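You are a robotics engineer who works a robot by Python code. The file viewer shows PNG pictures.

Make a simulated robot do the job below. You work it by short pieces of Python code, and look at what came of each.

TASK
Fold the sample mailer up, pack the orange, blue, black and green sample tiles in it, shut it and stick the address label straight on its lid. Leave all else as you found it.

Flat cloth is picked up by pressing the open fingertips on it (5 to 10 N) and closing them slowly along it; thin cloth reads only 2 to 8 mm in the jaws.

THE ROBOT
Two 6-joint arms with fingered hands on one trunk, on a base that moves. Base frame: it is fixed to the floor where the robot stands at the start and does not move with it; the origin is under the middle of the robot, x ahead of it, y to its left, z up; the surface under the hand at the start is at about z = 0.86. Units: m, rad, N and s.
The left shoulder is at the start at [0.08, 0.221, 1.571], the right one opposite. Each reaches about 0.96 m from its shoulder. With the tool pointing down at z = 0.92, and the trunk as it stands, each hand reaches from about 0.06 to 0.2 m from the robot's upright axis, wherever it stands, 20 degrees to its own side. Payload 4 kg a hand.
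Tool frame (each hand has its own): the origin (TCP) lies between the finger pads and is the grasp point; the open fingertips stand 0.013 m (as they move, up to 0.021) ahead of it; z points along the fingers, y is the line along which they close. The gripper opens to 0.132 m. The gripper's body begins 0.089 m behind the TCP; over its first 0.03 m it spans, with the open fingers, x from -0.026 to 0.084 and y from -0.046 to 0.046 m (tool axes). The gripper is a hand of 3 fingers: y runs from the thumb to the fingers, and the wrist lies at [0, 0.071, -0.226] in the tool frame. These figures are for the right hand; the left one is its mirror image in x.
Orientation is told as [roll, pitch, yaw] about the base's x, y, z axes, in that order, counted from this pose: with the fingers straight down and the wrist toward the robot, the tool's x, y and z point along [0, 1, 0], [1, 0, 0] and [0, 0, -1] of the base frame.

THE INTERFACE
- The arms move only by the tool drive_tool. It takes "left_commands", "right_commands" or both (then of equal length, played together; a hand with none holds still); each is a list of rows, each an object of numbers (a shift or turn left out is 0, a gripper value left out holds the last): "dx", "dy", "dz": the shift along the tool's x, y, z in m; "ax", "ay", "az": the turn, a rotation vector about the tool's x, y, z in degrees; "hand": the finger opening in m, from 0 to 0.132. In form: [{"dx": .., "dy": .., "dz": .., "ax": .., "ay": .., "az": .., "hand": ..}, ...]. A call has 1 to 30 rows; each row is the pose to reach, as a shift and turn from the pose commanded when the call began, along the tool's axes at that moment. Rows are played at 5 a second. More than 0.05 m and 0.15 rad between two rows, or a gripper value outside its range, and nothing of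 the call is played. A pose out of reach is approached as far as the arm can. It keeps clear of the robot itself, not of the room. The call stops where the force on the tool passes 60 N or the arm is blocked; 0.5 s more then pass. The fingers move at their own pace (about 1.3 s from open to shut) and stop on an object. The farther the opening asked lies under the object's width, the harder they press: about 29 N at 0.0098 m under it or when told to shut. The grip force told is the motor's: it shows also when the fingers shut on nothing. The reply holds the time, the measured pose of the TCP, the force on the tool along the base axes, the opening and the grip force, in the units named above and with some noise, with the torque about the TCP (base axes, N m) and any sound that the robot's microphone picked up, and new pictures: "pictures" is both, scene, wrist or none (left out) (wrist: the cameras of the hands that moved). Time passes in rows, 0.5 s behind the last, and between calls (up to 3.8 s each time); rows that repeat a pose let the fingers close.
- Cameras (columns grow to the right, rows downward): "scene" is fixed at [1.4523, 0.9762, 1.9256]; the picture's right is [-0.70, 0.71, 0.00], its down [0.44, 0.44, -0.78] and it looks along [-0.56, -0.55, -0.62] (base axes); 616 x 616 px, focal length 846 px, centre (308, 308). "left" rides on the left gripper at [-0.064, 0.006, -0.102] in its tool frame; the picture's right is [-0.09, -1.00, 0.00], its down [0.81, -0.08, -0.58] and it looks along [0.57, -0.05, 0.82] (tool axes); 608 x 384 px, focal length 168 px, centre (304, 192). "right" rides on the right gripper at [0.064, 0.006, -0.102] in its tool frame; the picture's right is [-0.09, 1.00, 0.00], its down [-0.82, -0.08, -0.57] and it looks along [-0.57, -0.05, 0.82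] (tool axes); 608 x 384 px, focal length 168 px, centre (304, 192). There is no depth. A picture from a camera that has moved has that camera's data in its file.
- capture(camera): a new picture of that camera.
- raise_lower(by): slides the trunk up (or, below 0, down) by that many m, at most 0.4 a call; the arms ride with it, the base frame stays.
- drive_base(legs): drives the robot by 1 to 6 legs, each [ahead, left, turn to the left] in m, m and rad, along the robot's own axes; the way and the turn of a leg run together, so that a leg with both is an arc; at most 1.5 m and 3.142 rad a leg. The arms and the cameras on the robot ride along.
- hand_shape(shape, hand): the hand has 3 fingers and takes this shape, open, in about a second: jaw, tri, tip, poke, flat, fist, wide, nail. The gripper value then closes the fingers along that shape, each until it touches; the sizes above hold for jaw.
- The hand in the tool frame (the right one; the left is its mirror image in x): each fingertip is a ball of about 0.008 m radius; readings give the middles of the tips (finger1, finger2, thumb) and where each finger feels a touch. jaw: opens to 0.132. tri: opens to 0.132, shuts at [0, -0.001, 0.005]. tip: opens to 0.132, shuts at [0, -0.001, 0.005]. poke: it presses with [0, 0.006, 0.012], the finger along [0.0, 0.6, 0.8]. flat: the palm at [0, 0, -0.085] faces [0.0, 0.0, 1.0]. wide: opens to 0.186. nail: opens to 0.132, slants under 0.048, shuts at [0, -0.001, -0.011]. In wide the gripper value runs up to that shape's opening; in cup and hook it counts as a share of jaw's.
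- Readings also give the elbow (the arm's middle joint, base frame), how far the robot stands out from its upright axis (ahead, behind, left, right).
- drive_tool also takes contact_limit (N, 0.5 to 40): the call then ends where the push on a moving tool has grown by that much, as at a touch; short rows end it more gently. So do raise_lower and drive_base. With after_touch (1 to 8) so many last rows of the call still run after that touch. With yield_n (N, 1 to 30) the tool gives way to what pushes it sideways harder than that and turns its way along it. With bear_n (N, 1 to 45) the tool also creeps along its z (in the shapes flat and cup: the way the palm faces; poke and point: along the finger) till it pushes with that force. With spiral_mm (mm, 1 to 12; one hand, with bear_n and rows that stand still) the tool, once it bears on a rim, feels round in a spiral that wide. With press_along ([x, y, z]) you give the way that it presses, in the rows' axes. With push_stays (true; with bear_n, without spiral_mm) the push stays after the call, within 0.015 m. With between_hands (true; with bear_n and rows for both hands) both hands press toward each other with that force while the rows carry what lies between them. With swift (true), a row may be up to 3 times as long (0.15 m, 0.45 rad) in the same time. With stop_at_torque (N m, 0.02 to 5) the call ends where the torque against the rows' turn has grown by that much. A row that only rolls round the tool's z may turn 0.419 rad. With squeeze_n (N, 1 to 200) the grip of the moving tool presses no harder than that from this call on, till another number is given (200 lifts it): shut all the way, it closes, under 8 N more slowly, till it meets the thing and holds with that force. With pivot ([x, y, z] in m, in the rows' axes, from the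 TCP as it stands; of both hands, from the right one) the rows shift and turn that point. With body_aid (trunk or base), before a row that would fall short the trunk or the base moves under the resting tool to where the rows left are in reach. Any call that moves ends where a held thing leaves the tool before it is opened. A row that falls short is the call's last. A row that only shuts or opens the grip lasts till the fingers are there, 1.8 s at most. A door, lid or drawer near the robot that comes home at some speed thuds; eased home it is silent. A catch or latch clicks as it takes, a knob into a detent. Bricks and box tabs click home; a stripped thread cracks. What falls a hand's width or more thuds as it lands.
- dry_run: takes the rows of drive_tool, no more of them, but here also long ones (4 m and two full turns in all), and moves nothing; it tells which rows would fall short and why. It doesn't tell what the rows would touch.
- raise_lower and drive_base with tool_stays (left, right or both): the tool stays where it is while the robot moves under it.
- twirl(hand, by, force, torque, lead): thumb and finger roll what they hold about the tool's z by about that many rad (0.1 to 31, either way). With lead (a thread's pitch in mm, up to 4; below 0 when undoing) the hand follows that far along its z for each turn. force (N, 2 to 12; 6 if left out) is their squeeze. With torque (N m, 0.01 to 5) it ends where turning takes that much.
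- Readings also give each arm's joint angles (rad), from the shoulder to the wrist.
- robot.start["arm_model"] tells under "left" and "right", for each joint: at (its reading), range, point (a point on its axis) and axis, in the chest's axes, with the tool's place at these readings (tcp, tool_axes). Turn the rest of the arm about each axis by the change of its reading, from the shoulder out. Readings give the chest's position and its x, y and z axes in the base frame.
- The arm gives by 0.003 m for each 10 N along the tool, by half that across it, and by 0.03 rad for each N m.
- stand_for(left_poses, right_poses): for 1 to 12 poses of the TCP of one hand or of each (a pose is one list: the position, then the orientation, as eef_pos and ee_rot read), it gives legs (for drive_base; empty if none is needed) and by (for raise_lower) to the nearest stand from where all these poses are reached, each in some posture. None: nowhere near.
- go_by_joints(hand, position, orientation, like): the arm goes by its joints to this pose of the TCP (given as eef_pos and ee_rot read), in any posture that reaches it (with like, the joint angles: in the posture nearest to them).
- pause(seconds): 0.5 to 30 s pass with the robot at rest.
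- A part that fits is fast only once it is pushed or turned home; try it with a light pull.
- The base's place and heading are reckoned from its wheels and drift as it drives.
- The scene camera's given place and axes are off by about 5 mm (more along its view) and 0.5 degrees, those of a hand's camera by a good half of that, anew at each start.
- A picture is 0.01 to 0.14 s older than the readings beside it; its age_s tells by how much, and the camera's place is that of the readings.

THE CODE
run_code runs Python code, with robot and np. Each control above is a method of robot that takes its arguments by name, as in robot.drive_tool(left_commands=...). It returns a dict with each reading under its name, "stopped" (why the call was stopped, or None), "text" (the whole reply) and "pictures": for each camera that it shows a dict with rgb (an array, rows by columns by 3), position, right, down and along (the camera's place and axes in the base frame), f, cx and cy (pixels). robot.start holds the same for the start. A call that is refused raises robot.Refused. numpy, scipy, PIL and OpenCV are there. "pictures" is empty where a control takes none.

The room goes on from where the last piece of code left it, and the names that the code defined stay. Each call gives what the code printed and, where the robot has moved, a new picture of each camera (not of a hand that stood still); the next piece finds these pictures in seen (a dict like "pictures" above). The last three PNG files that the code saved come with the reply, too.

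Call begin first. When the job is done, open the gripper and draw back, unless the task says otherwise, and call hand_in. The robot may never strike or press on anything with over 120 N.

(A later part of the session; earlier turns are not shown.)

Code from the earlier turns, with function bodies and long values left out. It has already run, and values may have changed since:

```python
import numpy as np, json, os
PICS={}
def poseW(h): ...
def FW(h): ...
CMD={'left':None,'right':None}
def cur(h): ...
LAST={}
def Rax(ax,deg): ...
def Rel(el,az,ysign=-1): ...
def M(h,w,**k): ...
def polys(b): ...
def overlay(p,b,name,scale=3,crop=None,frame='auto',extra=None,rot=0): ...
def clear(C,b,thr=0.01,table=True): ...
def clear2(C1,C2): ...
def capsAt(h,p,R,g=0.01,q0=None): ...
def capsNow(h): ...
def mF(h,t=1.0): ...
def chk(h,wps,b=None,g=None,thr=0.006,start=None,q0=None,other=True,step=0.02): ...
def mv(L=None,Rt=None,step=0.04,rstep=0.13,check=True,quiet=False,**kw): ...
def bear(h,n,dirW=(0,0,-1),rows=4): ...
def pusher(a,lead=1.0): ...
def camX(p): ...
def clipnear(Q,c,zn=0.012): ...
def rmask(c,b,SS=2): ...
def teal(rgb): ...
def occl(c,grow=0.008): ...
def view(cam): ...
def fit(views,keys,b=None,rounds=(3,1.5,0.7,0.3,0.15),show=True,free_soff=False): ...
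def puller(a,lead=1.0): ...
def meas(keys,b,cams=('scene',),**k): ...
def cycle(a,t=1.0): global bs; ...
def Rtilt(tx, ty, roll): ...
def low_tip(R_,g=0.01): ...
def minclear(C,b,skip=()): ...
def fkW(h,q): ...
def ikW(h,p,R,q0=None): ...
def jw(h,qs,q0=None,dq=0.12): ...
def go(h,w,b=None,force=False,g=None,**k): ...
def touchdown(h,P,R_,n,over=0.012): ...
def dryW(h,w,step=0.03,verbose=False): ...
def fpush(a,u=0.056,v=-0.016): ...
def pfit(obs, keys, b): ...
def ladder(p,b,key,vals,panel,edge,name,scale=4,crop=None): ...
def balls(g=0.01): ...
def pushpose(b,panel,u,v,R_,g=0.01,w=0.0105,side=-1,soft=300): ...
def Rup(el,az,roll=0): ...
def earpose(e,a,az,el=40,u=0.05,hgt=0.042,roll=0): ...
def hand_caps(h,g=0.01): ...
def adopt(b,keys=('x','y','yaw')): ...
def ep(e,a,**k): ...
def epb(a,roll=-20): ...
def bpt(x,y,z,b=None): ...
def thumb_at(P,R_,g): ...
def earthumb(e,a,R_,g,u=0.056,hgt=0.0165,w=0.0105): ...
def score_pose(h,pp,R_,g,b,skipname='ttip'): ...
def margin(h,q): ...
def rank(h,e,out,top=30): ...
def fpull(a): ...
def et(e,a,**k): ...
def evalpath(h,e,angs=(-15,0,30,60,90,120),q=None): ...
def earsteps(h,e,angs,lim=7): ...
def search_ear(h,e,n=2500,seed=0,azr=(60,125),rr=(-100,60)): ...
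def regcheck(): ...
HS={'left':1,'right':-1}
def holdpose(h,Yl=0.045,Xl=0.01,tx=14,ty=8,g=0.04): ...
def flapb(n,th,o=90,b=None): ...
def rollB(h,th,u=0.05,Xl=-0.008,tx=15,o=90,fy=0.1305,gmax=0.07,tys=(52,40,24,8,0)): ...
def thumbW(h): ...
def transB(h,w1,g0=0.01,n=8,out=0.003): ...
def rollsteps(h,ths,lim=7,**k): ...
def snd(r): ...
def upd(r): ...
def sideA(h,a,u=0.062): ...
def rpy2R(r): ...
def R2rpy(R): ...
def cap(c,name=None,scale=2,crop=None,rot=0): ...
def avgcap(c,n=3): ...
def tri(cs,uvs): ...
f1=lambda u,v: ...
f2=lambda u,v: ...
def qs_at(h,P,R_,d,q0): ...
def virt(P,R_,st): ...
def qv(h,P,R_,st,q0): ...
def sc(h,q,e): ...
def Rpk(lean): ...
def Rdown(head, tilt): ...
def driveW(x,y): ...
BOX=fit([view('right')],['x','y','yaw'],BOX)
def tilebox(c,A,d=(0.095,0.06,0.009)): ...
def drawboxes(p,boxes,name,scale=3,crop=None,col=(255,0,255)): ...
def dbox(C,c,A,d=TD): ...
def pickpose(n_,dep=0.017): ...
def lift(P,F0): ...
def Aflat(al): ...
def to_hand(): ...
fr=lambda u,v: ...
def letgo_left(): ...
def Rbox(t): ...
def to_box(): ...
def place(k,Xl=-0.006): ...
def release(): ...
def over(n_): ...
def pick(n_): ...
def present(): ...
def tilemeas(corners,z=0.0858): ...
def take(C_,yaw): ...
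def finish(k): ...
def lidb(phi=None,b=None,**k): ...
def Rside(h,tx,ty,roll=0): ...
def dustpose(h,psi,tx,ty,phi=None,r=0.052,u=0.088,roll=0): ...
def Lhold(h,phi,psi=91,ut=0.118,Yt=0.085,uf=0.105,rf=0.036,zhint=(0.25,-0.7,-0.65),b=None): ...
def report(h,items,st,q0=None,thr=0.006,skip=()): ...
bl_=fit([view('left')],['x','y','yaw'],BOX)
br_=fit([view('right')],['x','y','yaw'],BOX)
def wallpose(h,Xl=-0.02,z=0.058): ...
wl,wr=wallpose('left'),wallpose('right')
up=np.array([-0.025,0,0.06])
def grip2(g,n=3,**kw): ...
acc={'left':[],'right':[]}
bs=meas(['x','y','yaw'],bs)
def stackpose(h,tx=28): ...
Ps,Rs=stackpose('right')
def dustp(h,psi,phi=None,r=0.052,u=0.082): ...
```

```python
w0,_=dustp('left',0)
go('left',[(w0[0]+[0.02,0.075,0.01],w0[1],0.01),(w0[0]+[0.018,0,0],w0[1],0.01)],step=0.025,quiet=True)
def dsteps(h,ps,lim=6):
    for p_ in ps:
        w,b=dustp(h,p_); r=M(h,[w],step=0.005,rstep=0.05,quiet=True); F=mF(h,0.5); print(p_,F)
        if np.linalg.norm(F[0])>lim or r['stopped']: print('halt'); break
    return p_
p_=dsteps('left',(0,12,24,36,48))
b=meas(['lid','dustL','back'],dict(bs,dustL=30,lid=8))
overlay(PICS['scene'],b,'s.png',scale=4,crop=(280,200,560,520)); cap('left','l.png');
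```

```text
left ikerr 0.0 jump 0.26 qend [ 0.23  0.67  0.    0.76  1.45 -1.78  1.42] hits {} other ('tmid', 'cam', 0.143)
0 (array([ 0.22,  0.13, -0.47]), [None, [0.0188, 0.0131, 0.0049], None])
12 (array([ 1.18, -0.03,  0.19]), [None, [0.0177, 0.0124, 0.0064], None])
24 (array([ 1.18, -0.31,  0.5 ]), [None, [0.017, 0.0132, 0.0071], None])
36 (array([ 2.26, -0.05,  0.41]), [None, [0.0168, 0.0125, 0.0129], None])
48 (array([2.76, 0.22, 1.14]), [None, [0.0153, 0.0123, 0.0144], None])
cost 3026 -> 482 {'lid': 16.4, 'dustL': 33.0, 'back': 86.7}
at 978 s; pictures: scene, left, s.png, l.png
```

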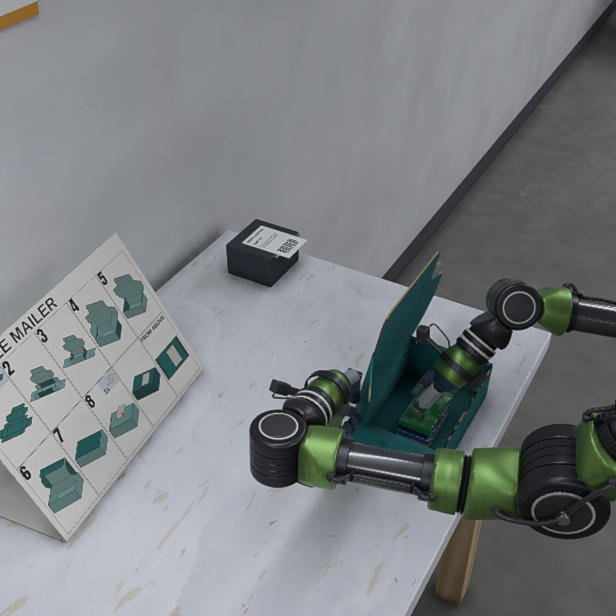

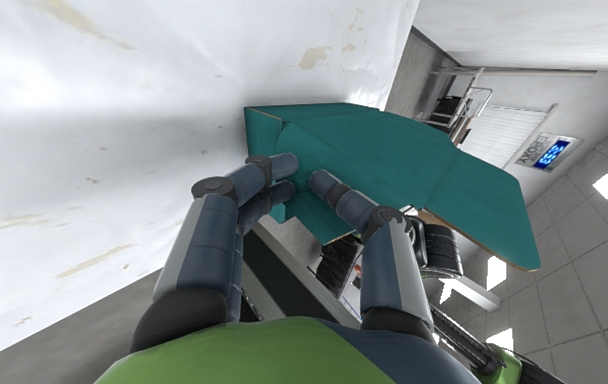

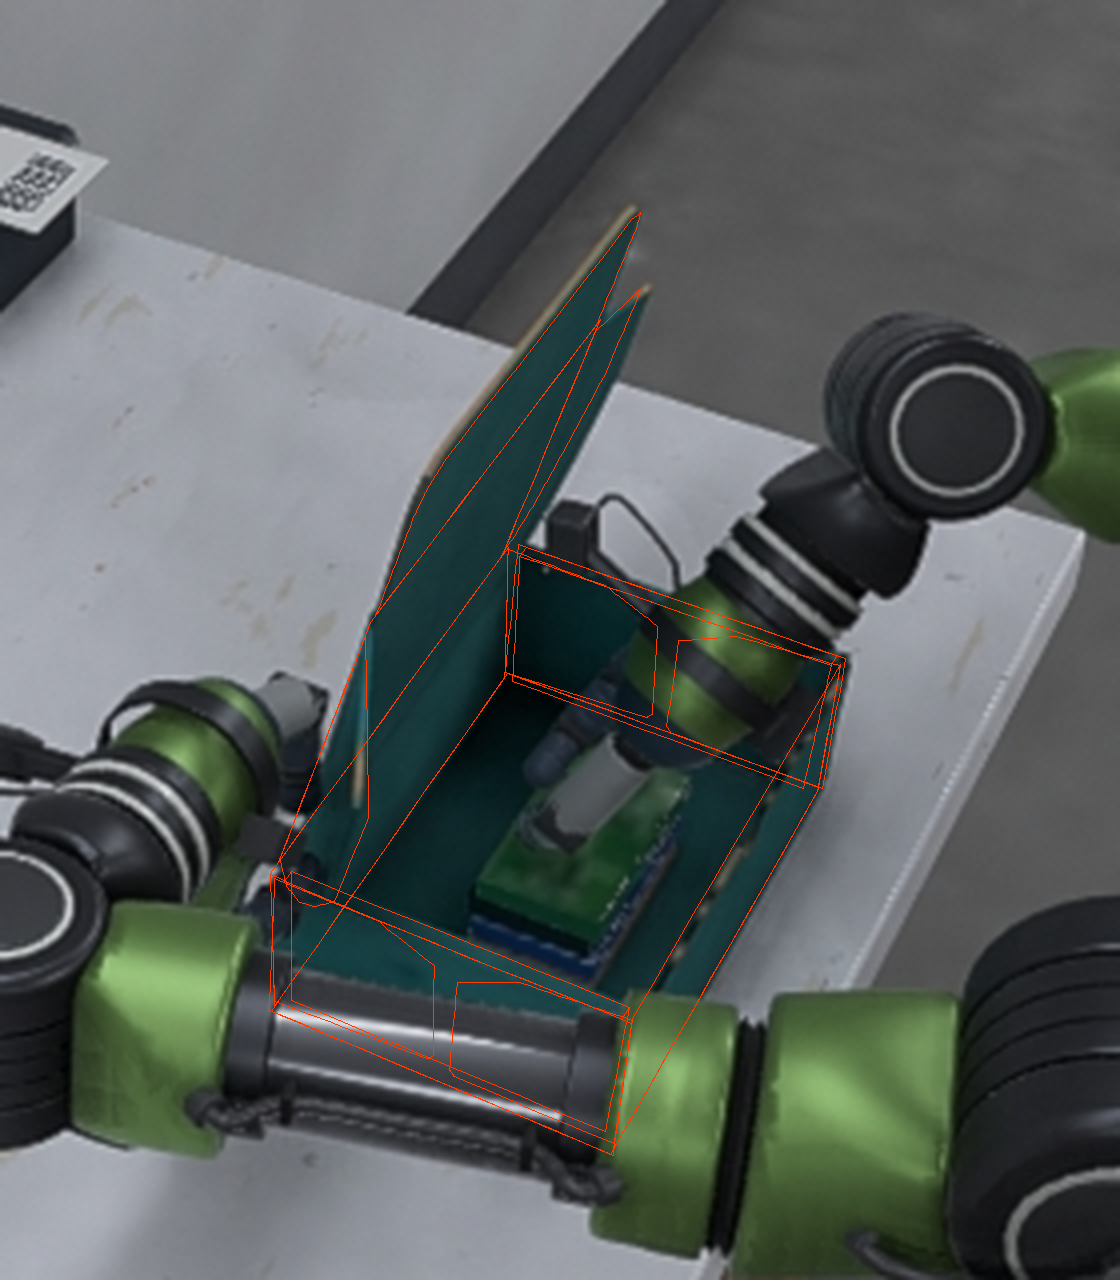

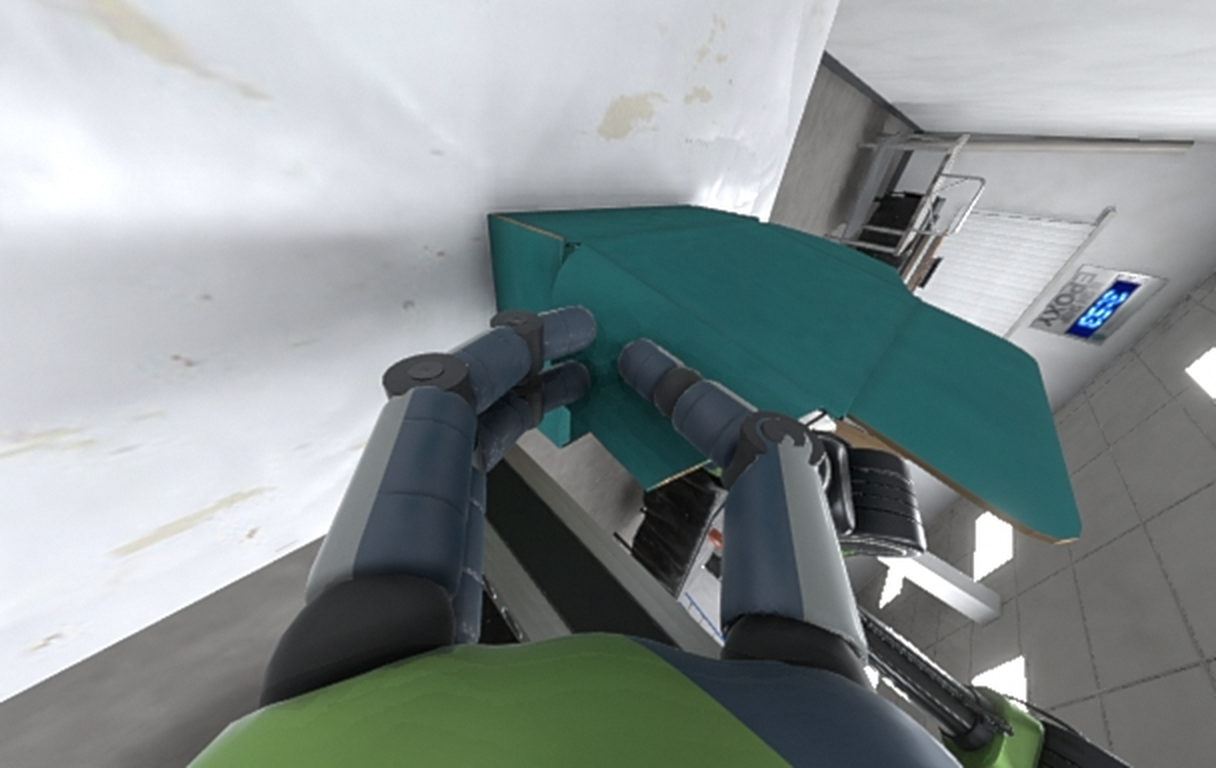

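```python
print(cur('left')[0].round(3))
def dsteps2(h,seq,lim=6):
    for p_,f_,r_ in seq:
        w,b=dustp(h,p_,f_,r_); r=M(h,[w],step=0.004,rstep=0.05,quiet=True); F=mF(h,0.5); print(p_,w[0].round(3),F)
        if np.linalg.norm(F[0])>lim or r['stopped']: print('halt'); break
    return p_
SEQ=((48,79,0.044),(60,82,0.049),(72,85,0.051),(82,88,0.051),(88,90,0.051))
dsteps2('left',SEQ)
b=meas(['lid','back'],dict(bs,dustL=85,lid=5))
overlay(PICS['scene'],b,'s.png',scale=4,crop=(280,200,560,520)); overlay(cap('left'),dict(BOX,lid=b['lid'],dustL=88),'l.png',scale=2);
```

```text
[-0.036  0.219  0.156]
48 [-0.049  0.211  0.151] (array([1.53, 3.18, 0.86]), [None, None, [0.0049, -0.0153, 0.0138]])
60 [-0.058  0.21   0.148] (array([4.19, 2.3 , 0.86]), [None, None, [0.0047, -0.0156, 0.0146]])
72 [-0.062  0.203  0.149] (array([1.85, 2.42, 0.02]), [None, None, [0.0057, -0.0166, 0.0148]])
82 [-0.061  0.194  0.152] (array([1.06, 2.35, 0.83]), [None, None, [0.0049, -0.0205, 0.0099]])
88 [-0.059  0.189  0.154] (array([ 1.14,  2.57, -0.11]), [None, None, [0.0011, -0.0206, 0.0113]])
cost 3265 -> 423 {'lid': 14.8, 'back': 86.7}
at 987 s; pictures: scene, left, s.png, l.png
```

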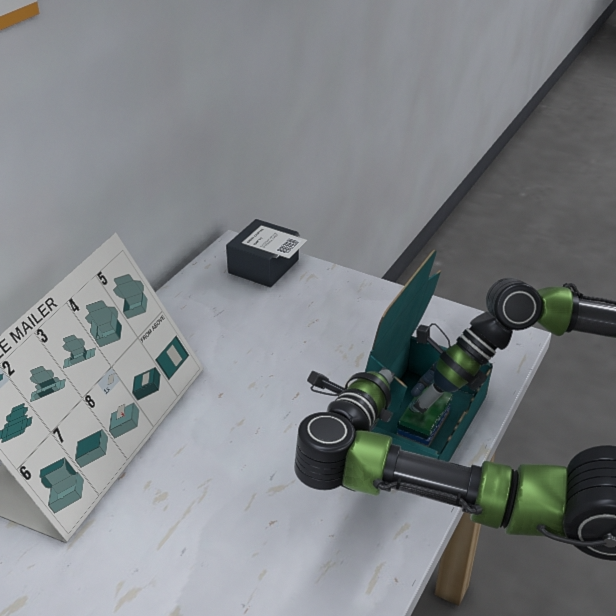

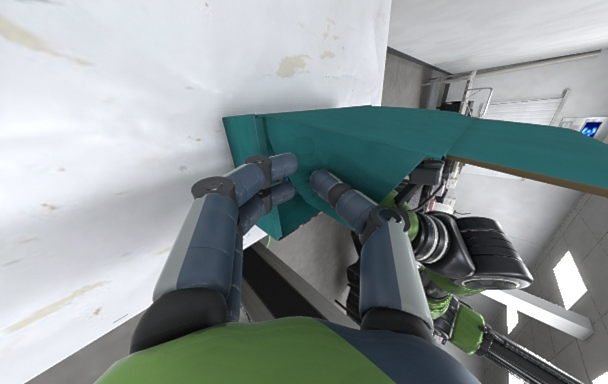

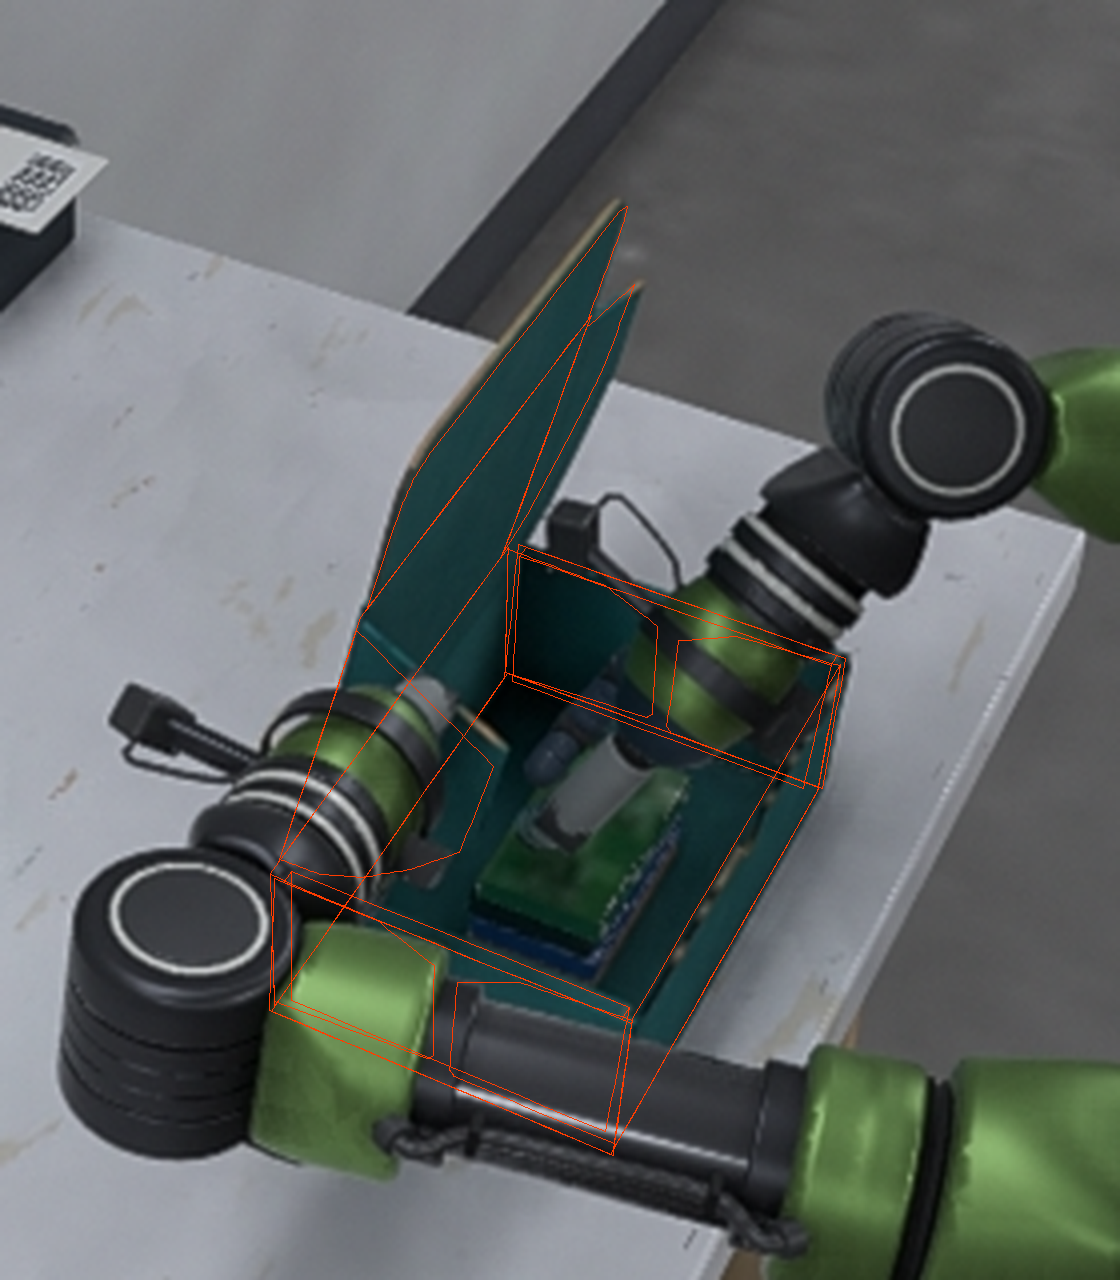

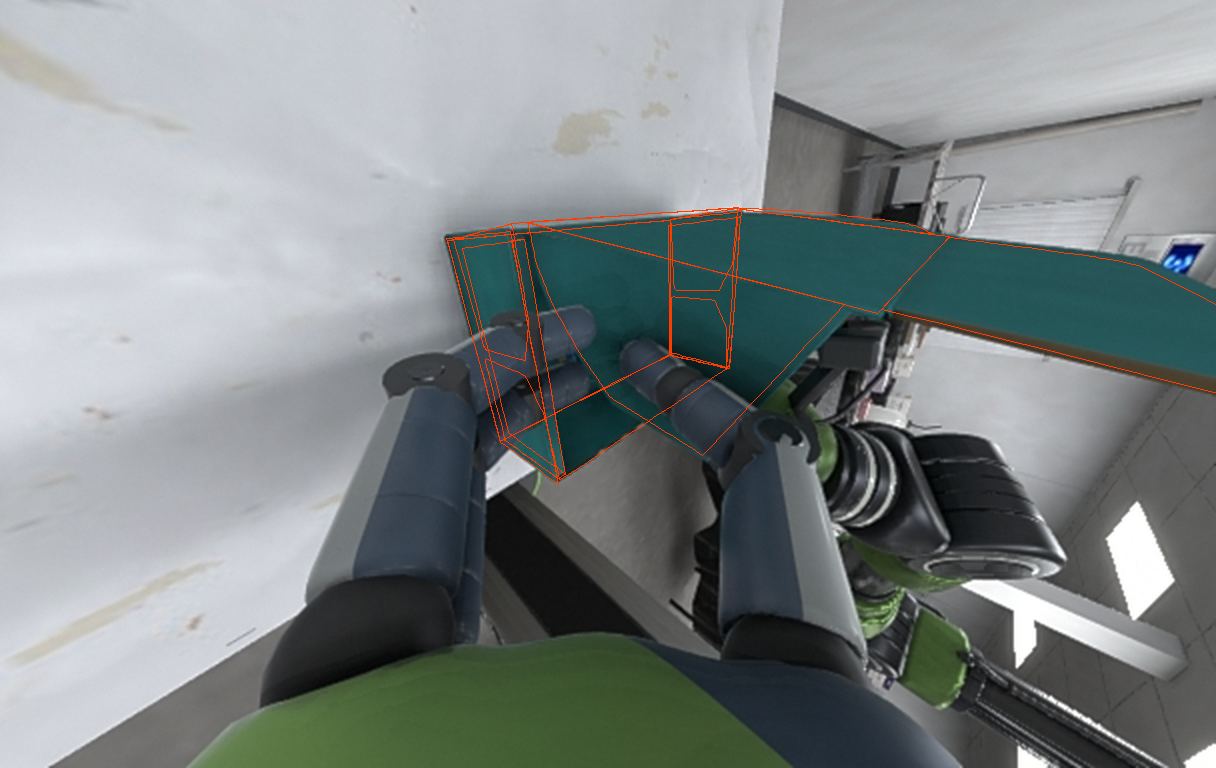

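```python
P,R_=cur('left')
M('left',[(P+[0.006,0.04,0],R_)],step=0.006,quiet=True)
go('left',[(P+[-0.02,0.10,0.0],R_),(np.array([-0.16,0.30,0.14]),Rside('left',25,25))],quiet=True)
bs=meas(['lid','back','dustL','x','y','yaw'],dict(bs,dustL=60,lid=6))
overlay(PICS['scene'],bs,'s.png',scale=4,crop=(280,200,560,520)); 
b=fit([view('left')],['lid','dustL'],dict(BOX,lid=bs['lid'],dustL=60)); overlay(PICS['left'],b,'l.png',scale=2);
```

```text
left ikerr 0.0 jump 0.13 qend [ 0.51 -0.05  0.    1.85  1.24 -1.95  1.2 ] hits {} other ('ttip', 'tprox', 0.118)
cost 1491 -> 622 {'lid': 6.3, 'back': 86.7, 'dustL': 64.6, 'x': np.float64(-0.0904), 'y': np.float64(0.0544), 'yaw': 0.8}
cost 1505 -> 1071 {'lid': 12.3, 'dustL': 69.3}
at 991 s; pictures: scene, left, s.png, l.png
```

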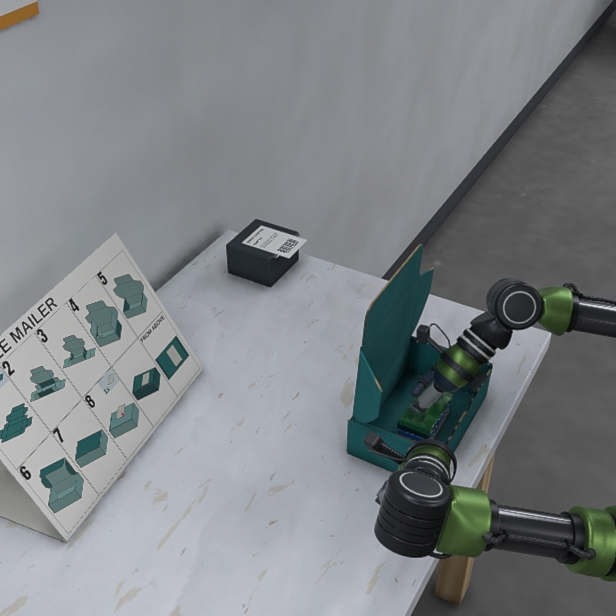

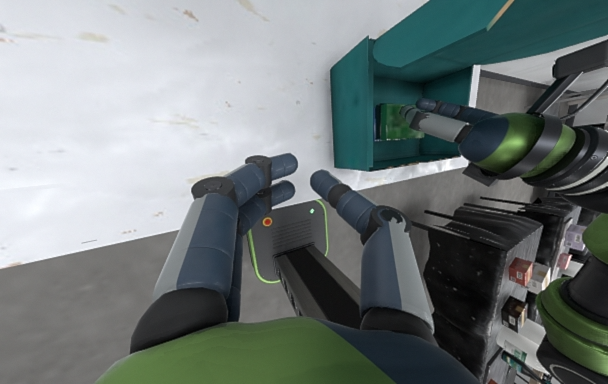

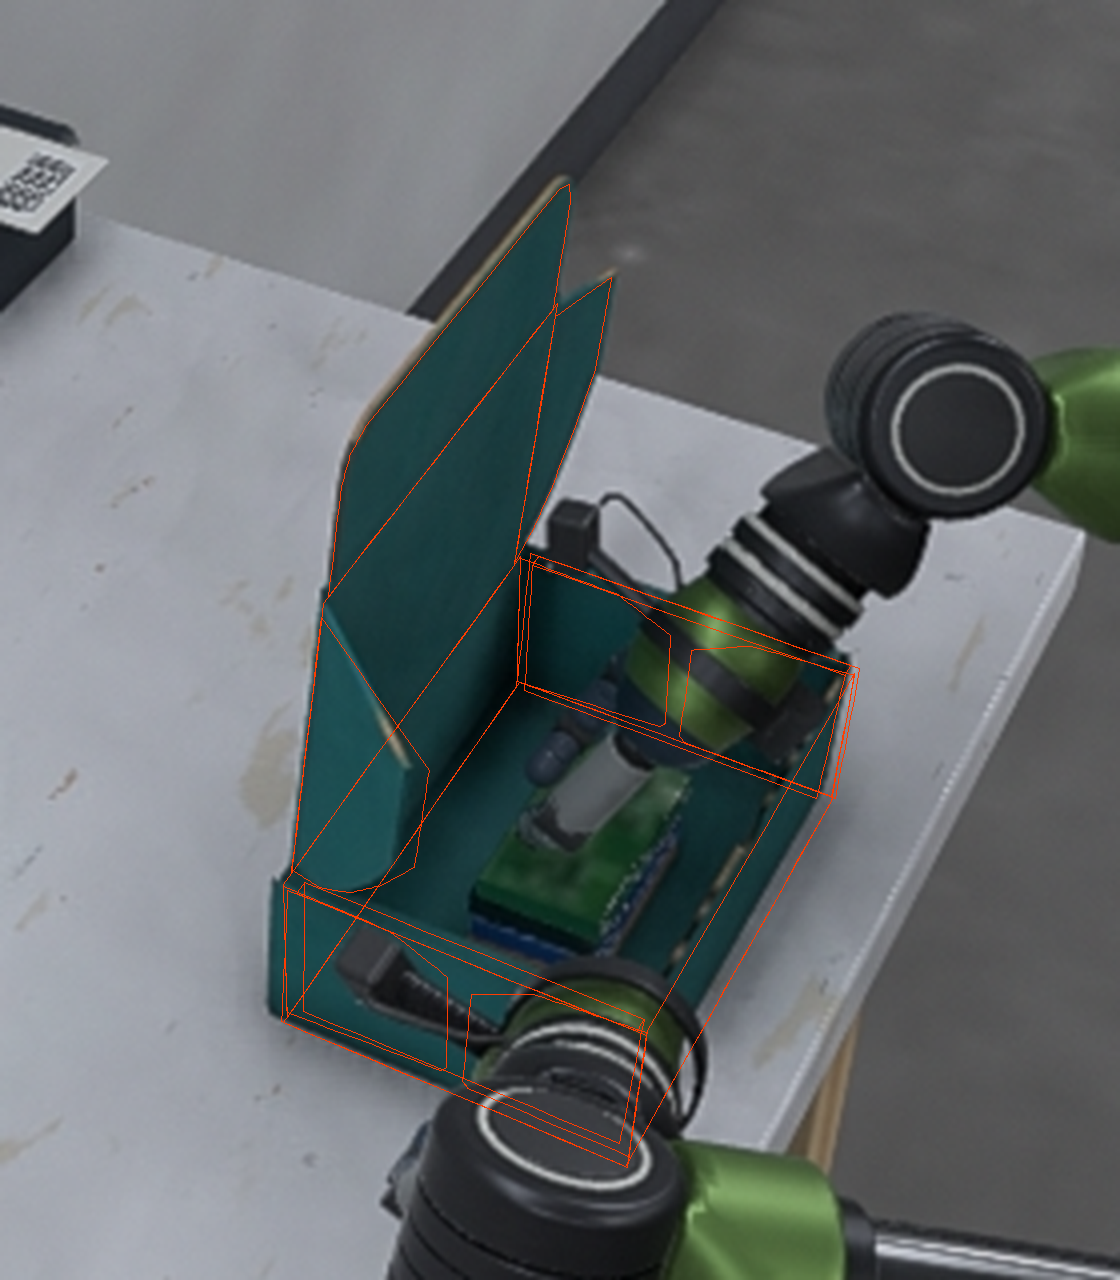

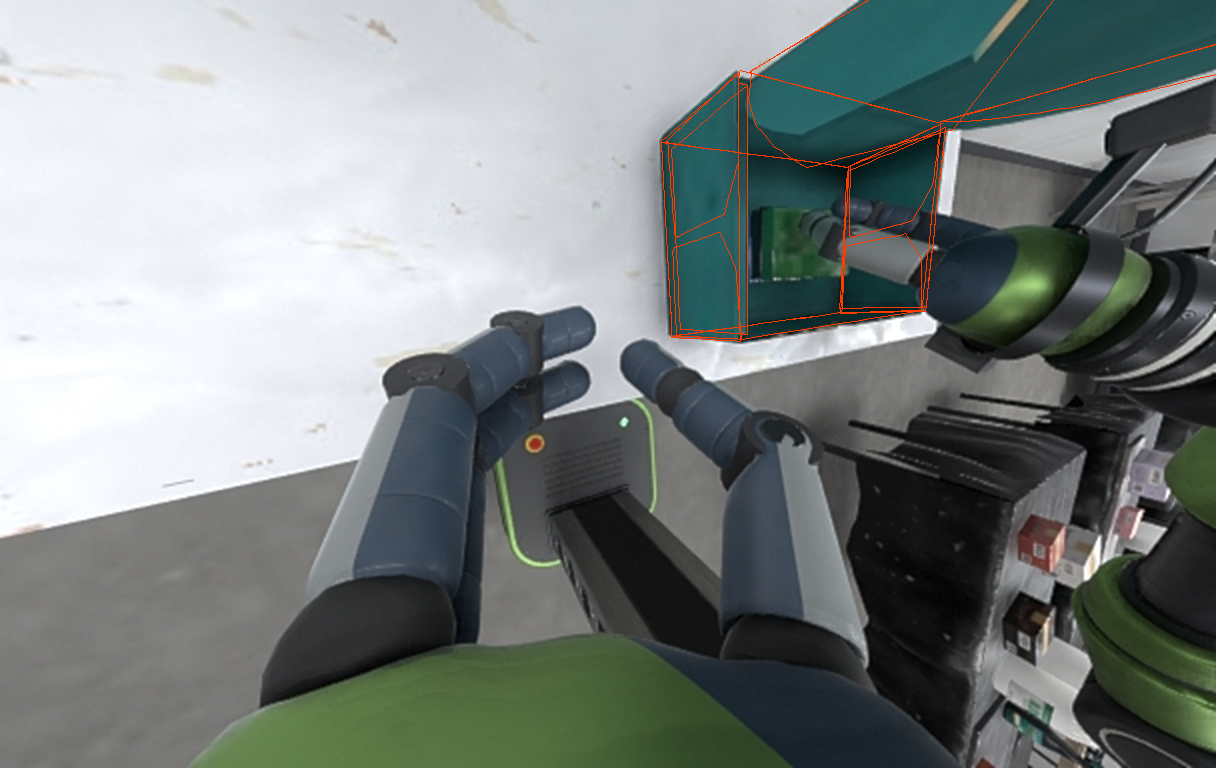

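```python
bs.update(x=-0.083,y=0.0516,yaw=0.8,dustL=55)
bs=meas(['lid'],bs); BOX.update(lid=bs['lid'],dustL=55)
P,R_=poseW('right'); CMD['right']=None
M('right',[(P+[0,0,0.01],R_)],step=0.004,quiet=True)
go('right',[(P+[-0.03,-0.02,0.06],R_),(bpt(-0.07,-0.24,0.15),Rside('right',22,25),0.01)],quiet=True)
Ps,Rs=stackpose('left',31)
go('left',[(bpt(-0.09,0.12,0.13),Rs,0.01),(Ps+[-0.03,0,0.055],Rs,0.01),(Ps+[0,0,0.02],Rs,0.01)],quiet=True)
touchdown('left',Ps,Rs,15)
print(minclear(capsNow('left'),lidb(65),skip=('base',)))
bs=meas(['lid'],bs); overlay(PICS['scene'],bs,'s.png',scale=4,crop=(280,200,560,520));
```

```text
cost 1373 -> 611 {'lid': 8.5}
right ikerr 0.0 jump 0.09 qend [ 0.53 -0.02  0.    1.86  1.24 -2.    1.28] hits {} other ('palm', 'tprox', 0.154)
left ikerr 0.0 jump 0.13 qend [-0.46 -0.01  0.    1.77  0.49 -1.04  1.74] hits {} other ('tprox', 'tprox', 0.144)
stop: stopped in row 5 (left hand): the force on the tool changed by as much [(array([-0.0909,  0.0418,  0.0709]), array([-0.6,  0.5,  1.1]))]
left pW [-0.0895  0.0426  0.0703] y [-0.01  1.   -0.  ] z [ 0.52  0.   -0.86] F [-0.   1.5 14.8] gap 0.0107 gf 0.1 q [-0.47 -0.02  0.    1.72  0.5  -0.98  1.71]
(0.004, 'lid', 'cam')
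cost 1030 -> 1030 {'lid': 8.5}
at 1002 s; pictures: scene, right, left, s.png
```

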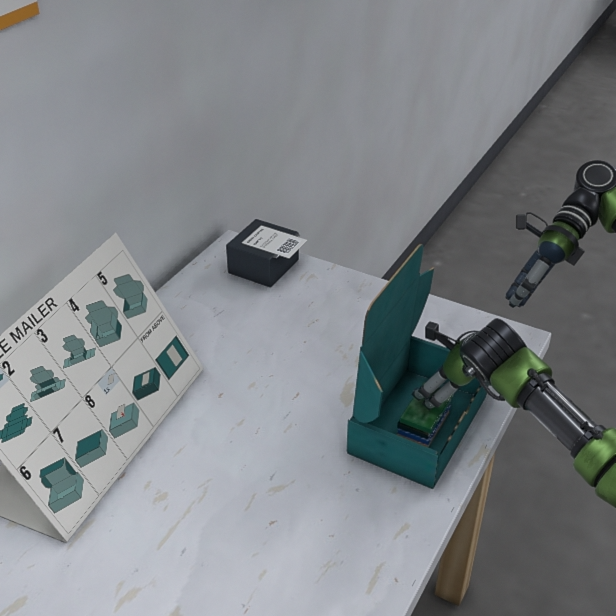

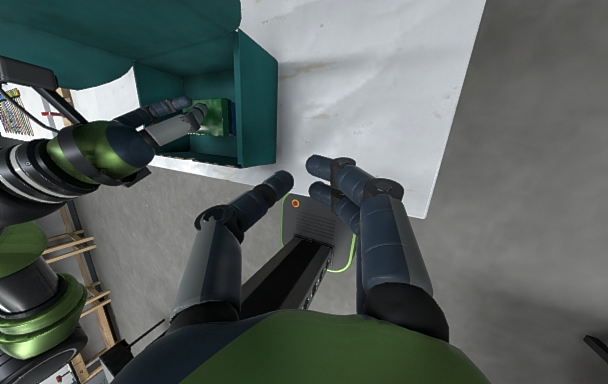

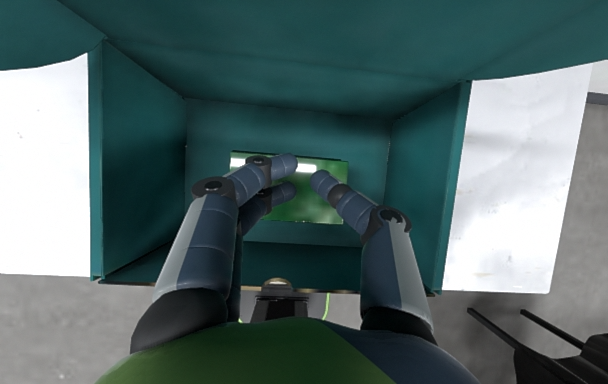

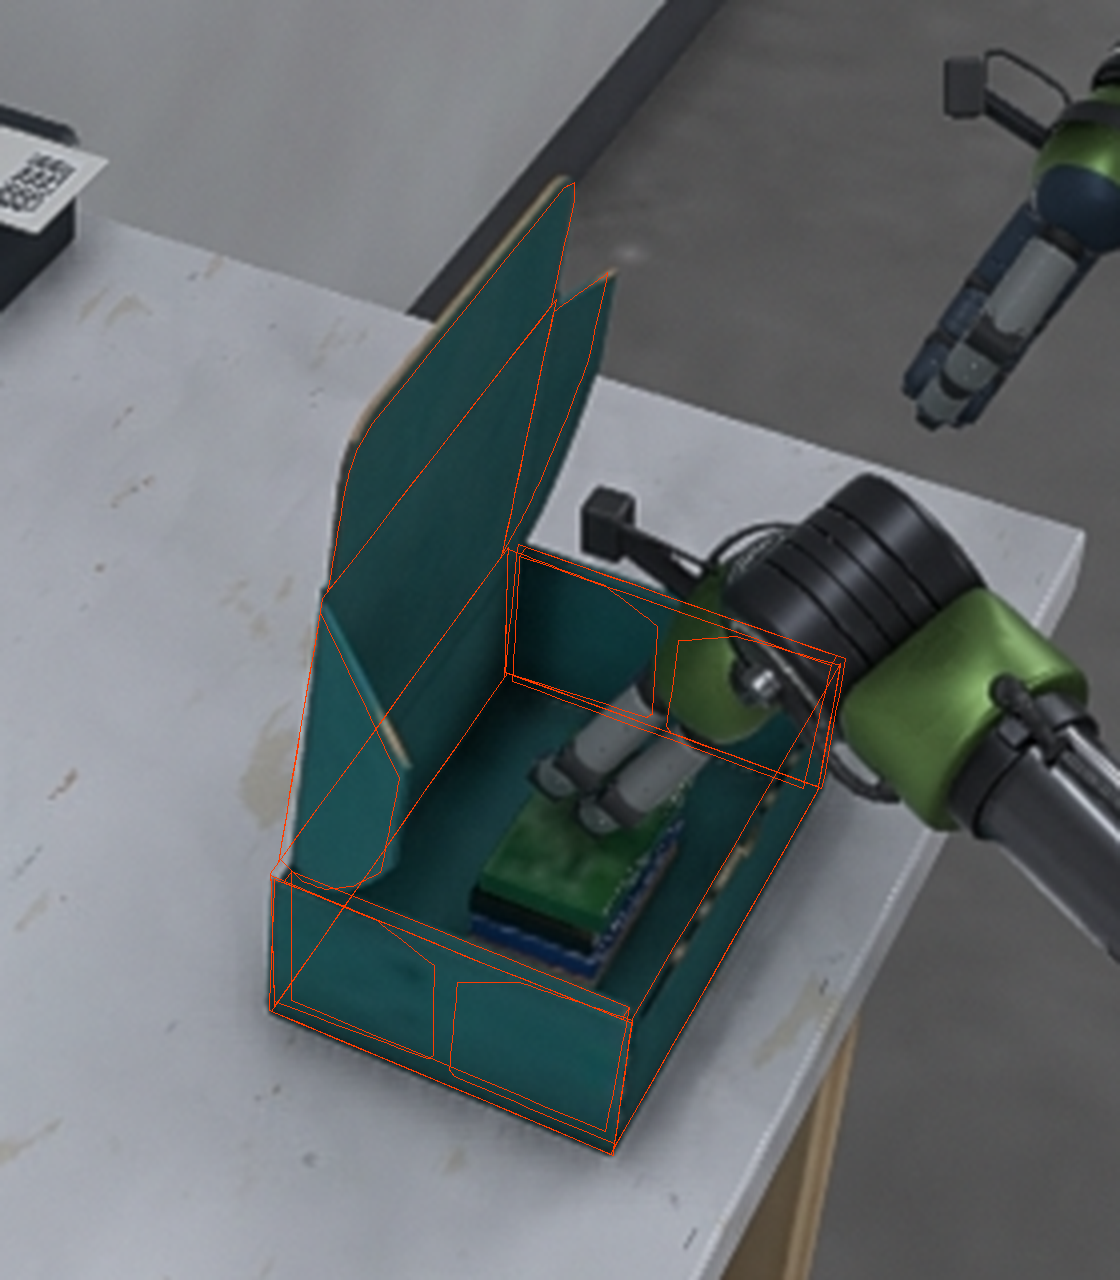

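```python
bs=meas([{'back':1,'lid':-1.4},'lid','back','tuck'],bs); print(bs['back'],bs['lid'])
overlay(PICS['scene'],bs,'s0.png',scale=4,crop=(280,200,560,520))
BOX.update(back=bs['back'],lid=bs['lid']); PH0=180-BOX['back']-BOX['lid']; print('phi',PH0)
w0,_=dustp('right',0)
go('right',[(w0[0]+[-0.06,-0.085,0.0],Rside('right',12,35),0.01),(w0[0]+[0.02,-0.075,0.01],w0[1],0.01),(w0[0]+[0.018,0,0],w0[1],0.01)],step=0.025,quiet=True)
dsteps2('right',((0,PH0,0.054),(8,PH0-4,0.054),(18,PH0-8,0.054),(30,PH0-11,0.052),(45,PH0-12,0.05)))
b=meas(['lid','dustR'],dict(bs,dustR=40,lid=bs['lid']+12))
overlay(PICS['scene'],b,'s.png',scale=4,crop=(280,200,560,520));
```

```text
cost 1023 -> 750 {'lid': 2.3, 'back': 91.1, 'tuck': 0}
91.10000000000001 2.3400000000000007
phi 86.55999999999999
right ikerr 0.0 jump 0.19 qend [ 0.26  0.62  0.    0.87  1.46 -1.82  1.46] hits {} other ('ttip', 'cam', 0.139)
0 [ 0.006 -0.1    0.174] (array([ 0.15,  0.41, -0.16]), None)
8 [-0.007 -0.101  0.173] (array([1.3 , 0.5 , 0.04]), [None, [-0.0172, 0.0128, 0.0056], None])
18 [-0.022 -0.102  0.17 ] (array([2.24, 0.5 , 0.3 ]), [None, [-0.0153, 0.0116, 0.0141], None])
30 [-0.037 -0.1    0.164] (array([ 2.38, -0.4 ,  1.03]), [None, [-0.016, 0.0111, 0.0143], None])
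45 [-0.055 -0.101  0.151] (array([ 1.87, -1.78,  1.46]), [None, None, [-0.0041, -0.0151, 0.0139]])
cost 740 -> 712 {'lid': 14.0, 'dustR': 11.6}
at 1016 s; pictures: scene, right, s0.png, s.png
```

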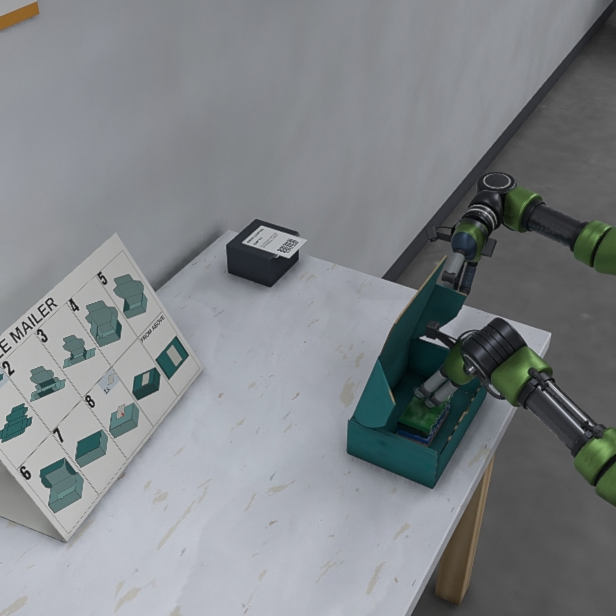

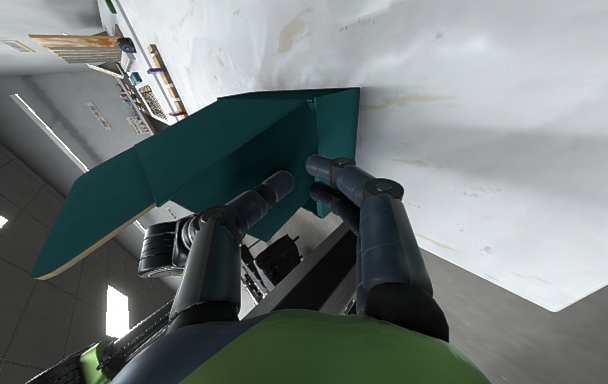

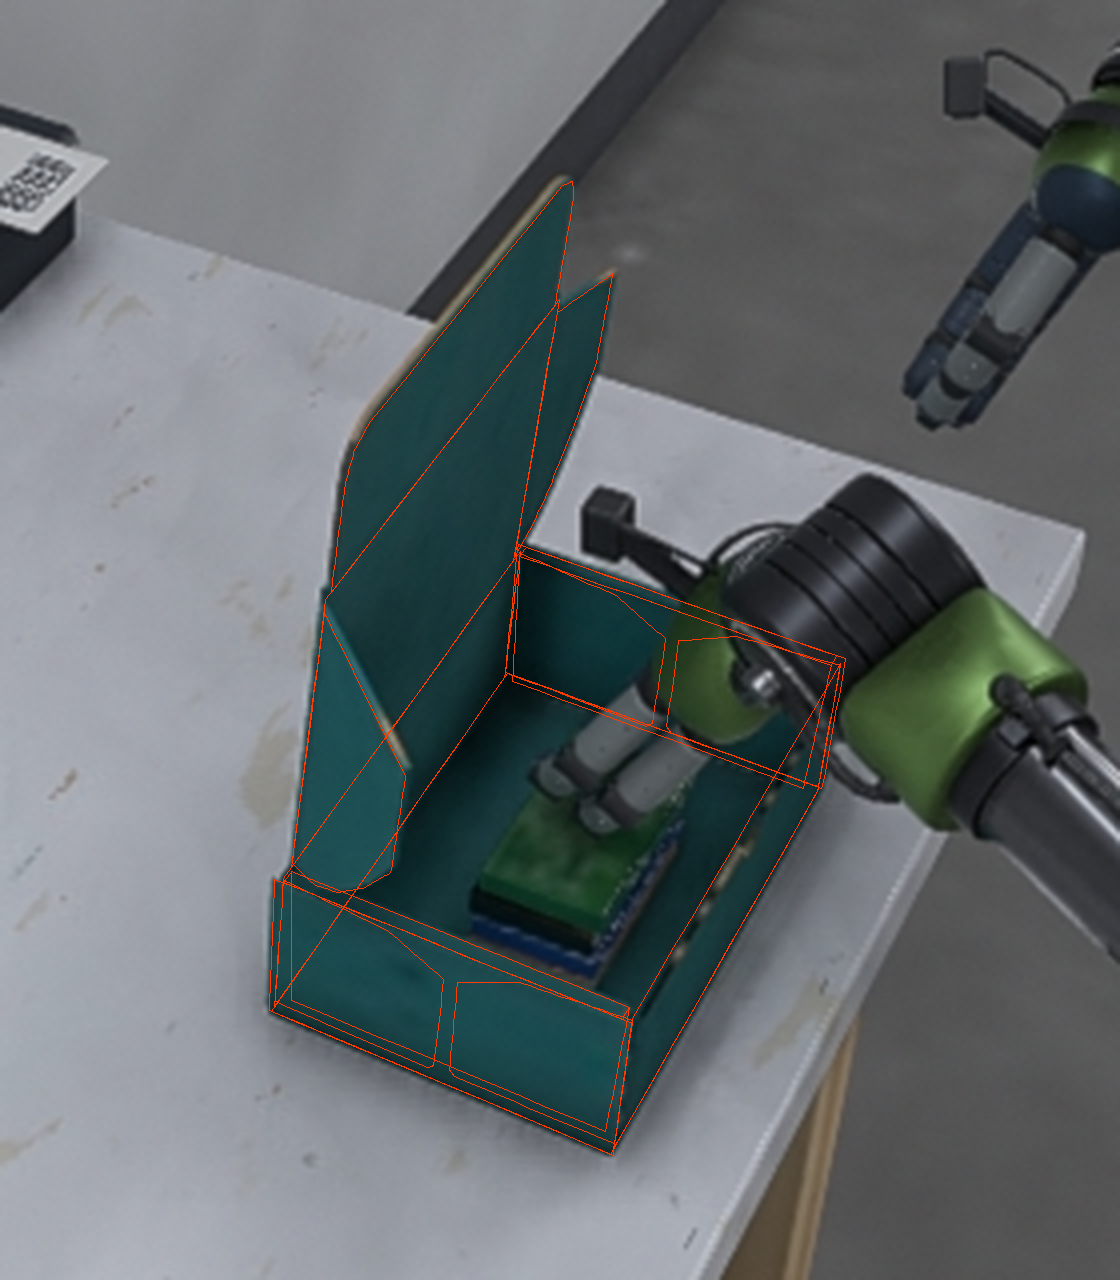

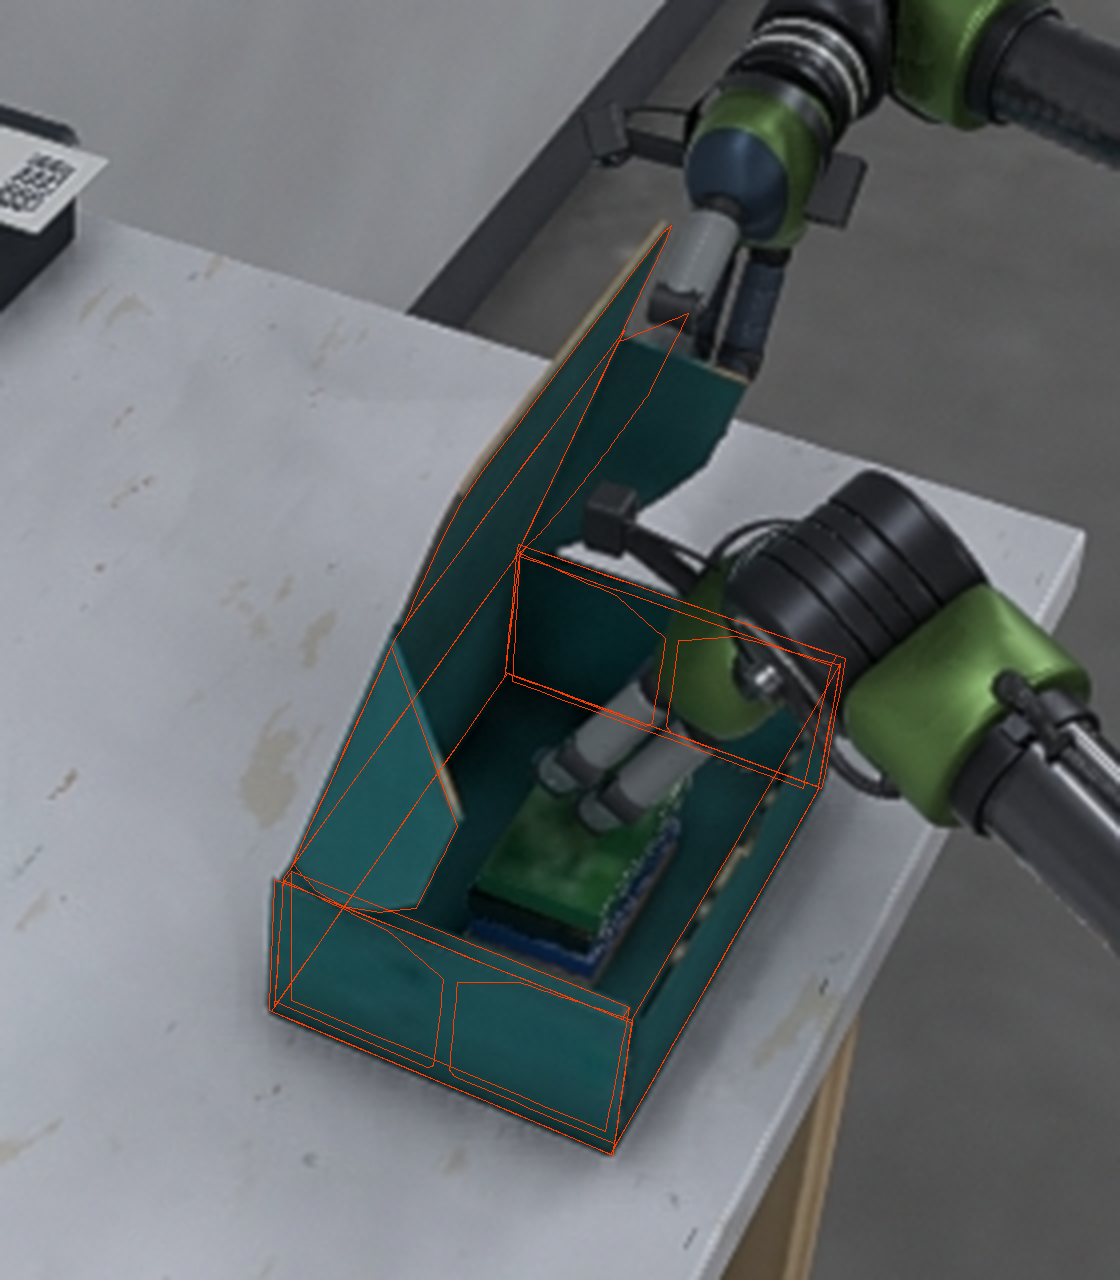

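```python
dsteps2('right',((58,76,0.05),(70,78,0.051),(81,81,0.051),(88,83,0.051)))
P,R_=cur('right')
M('right',[(P+[0.006,-0.04,0],R_)],step=0.006,quiet=True)
BOX['dustR']=55
go('right',[(P+[-0.02,-0.09,0.0],R_),(bpt(-0.06,-0.24,0.15),Rside('right',25,25))],quiet=True)
P,R_=poseW('left'); CMD['left']=None
M('left',[(P+[0,0,0.01],R_)],step=0.004,quiet=True)
go('left',[(P+[-0.035,0.0,0.06],R_),(bpt(-0.09,0.02,0.15),Rel(35,-5,1))],quiet=True)
bs=meas(['lid','dustR'],dict(bs,dustR=55,lid=4)); overlay(PICS['scene'],bs,'s.png',scale=4,crop=(280,200,560,520))
b=fit([view('left')],['lid','dustL','dustR'],dict(BOX,lid=bs['lid'])); overlay(PICS['left'],b,'l.png',scale=2);
```

```text
58 [-0.066 -0.101  0.143] (array([ 1.74, -1.33,  0.45]), [None, None, [-0.0049, -0.0156, 0.0155]])
70 [-0.071 -0.093  0.143] (array([ 1.11, -1.44,  0.69]), [None, None, [-0.0049, -0.0201, 0.0089]])
81 [-0.071 -0.084  0.145] (array([ 1.07, -1.67,  0.38]), [None, None, [-0.0056, -0.0219, 0.0092]])
88 [-0.07  -0.078  0.147] (array([ 0.67, -1.58,  0.52]), [None, None, [0.0004, -0.0196, 0.0105]])
right ikerr 0.0038 jump 0.13 qend [ 0.52 -0.02  0.    1.85  1.25 -1.97  1.23] hits {} other ('ttip', 'tprox', 0.112)
Traceback (most recent call last):
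  File "code162", line 5, in <module>
    go('right',[(P+[-0.02,-0.09,0.0],R_),(bpt(-0.06,-0.24,0.15),Rside('right',25,25))],quiet=True)
    ~~^^^^^^^^^^^^^^^^^^^^^^^^^^^^^^^^^^^^^^^^^^^^^^^^^^^^^^^^^^^^^^^^^^^^^^^^^^^^^^^^^^^^^^^^^^^^
  File "code56", line 18, in go
    raise RuntimeError('chk')
RuntimeError: chk
at 1025 s; pictures: scene, right
```

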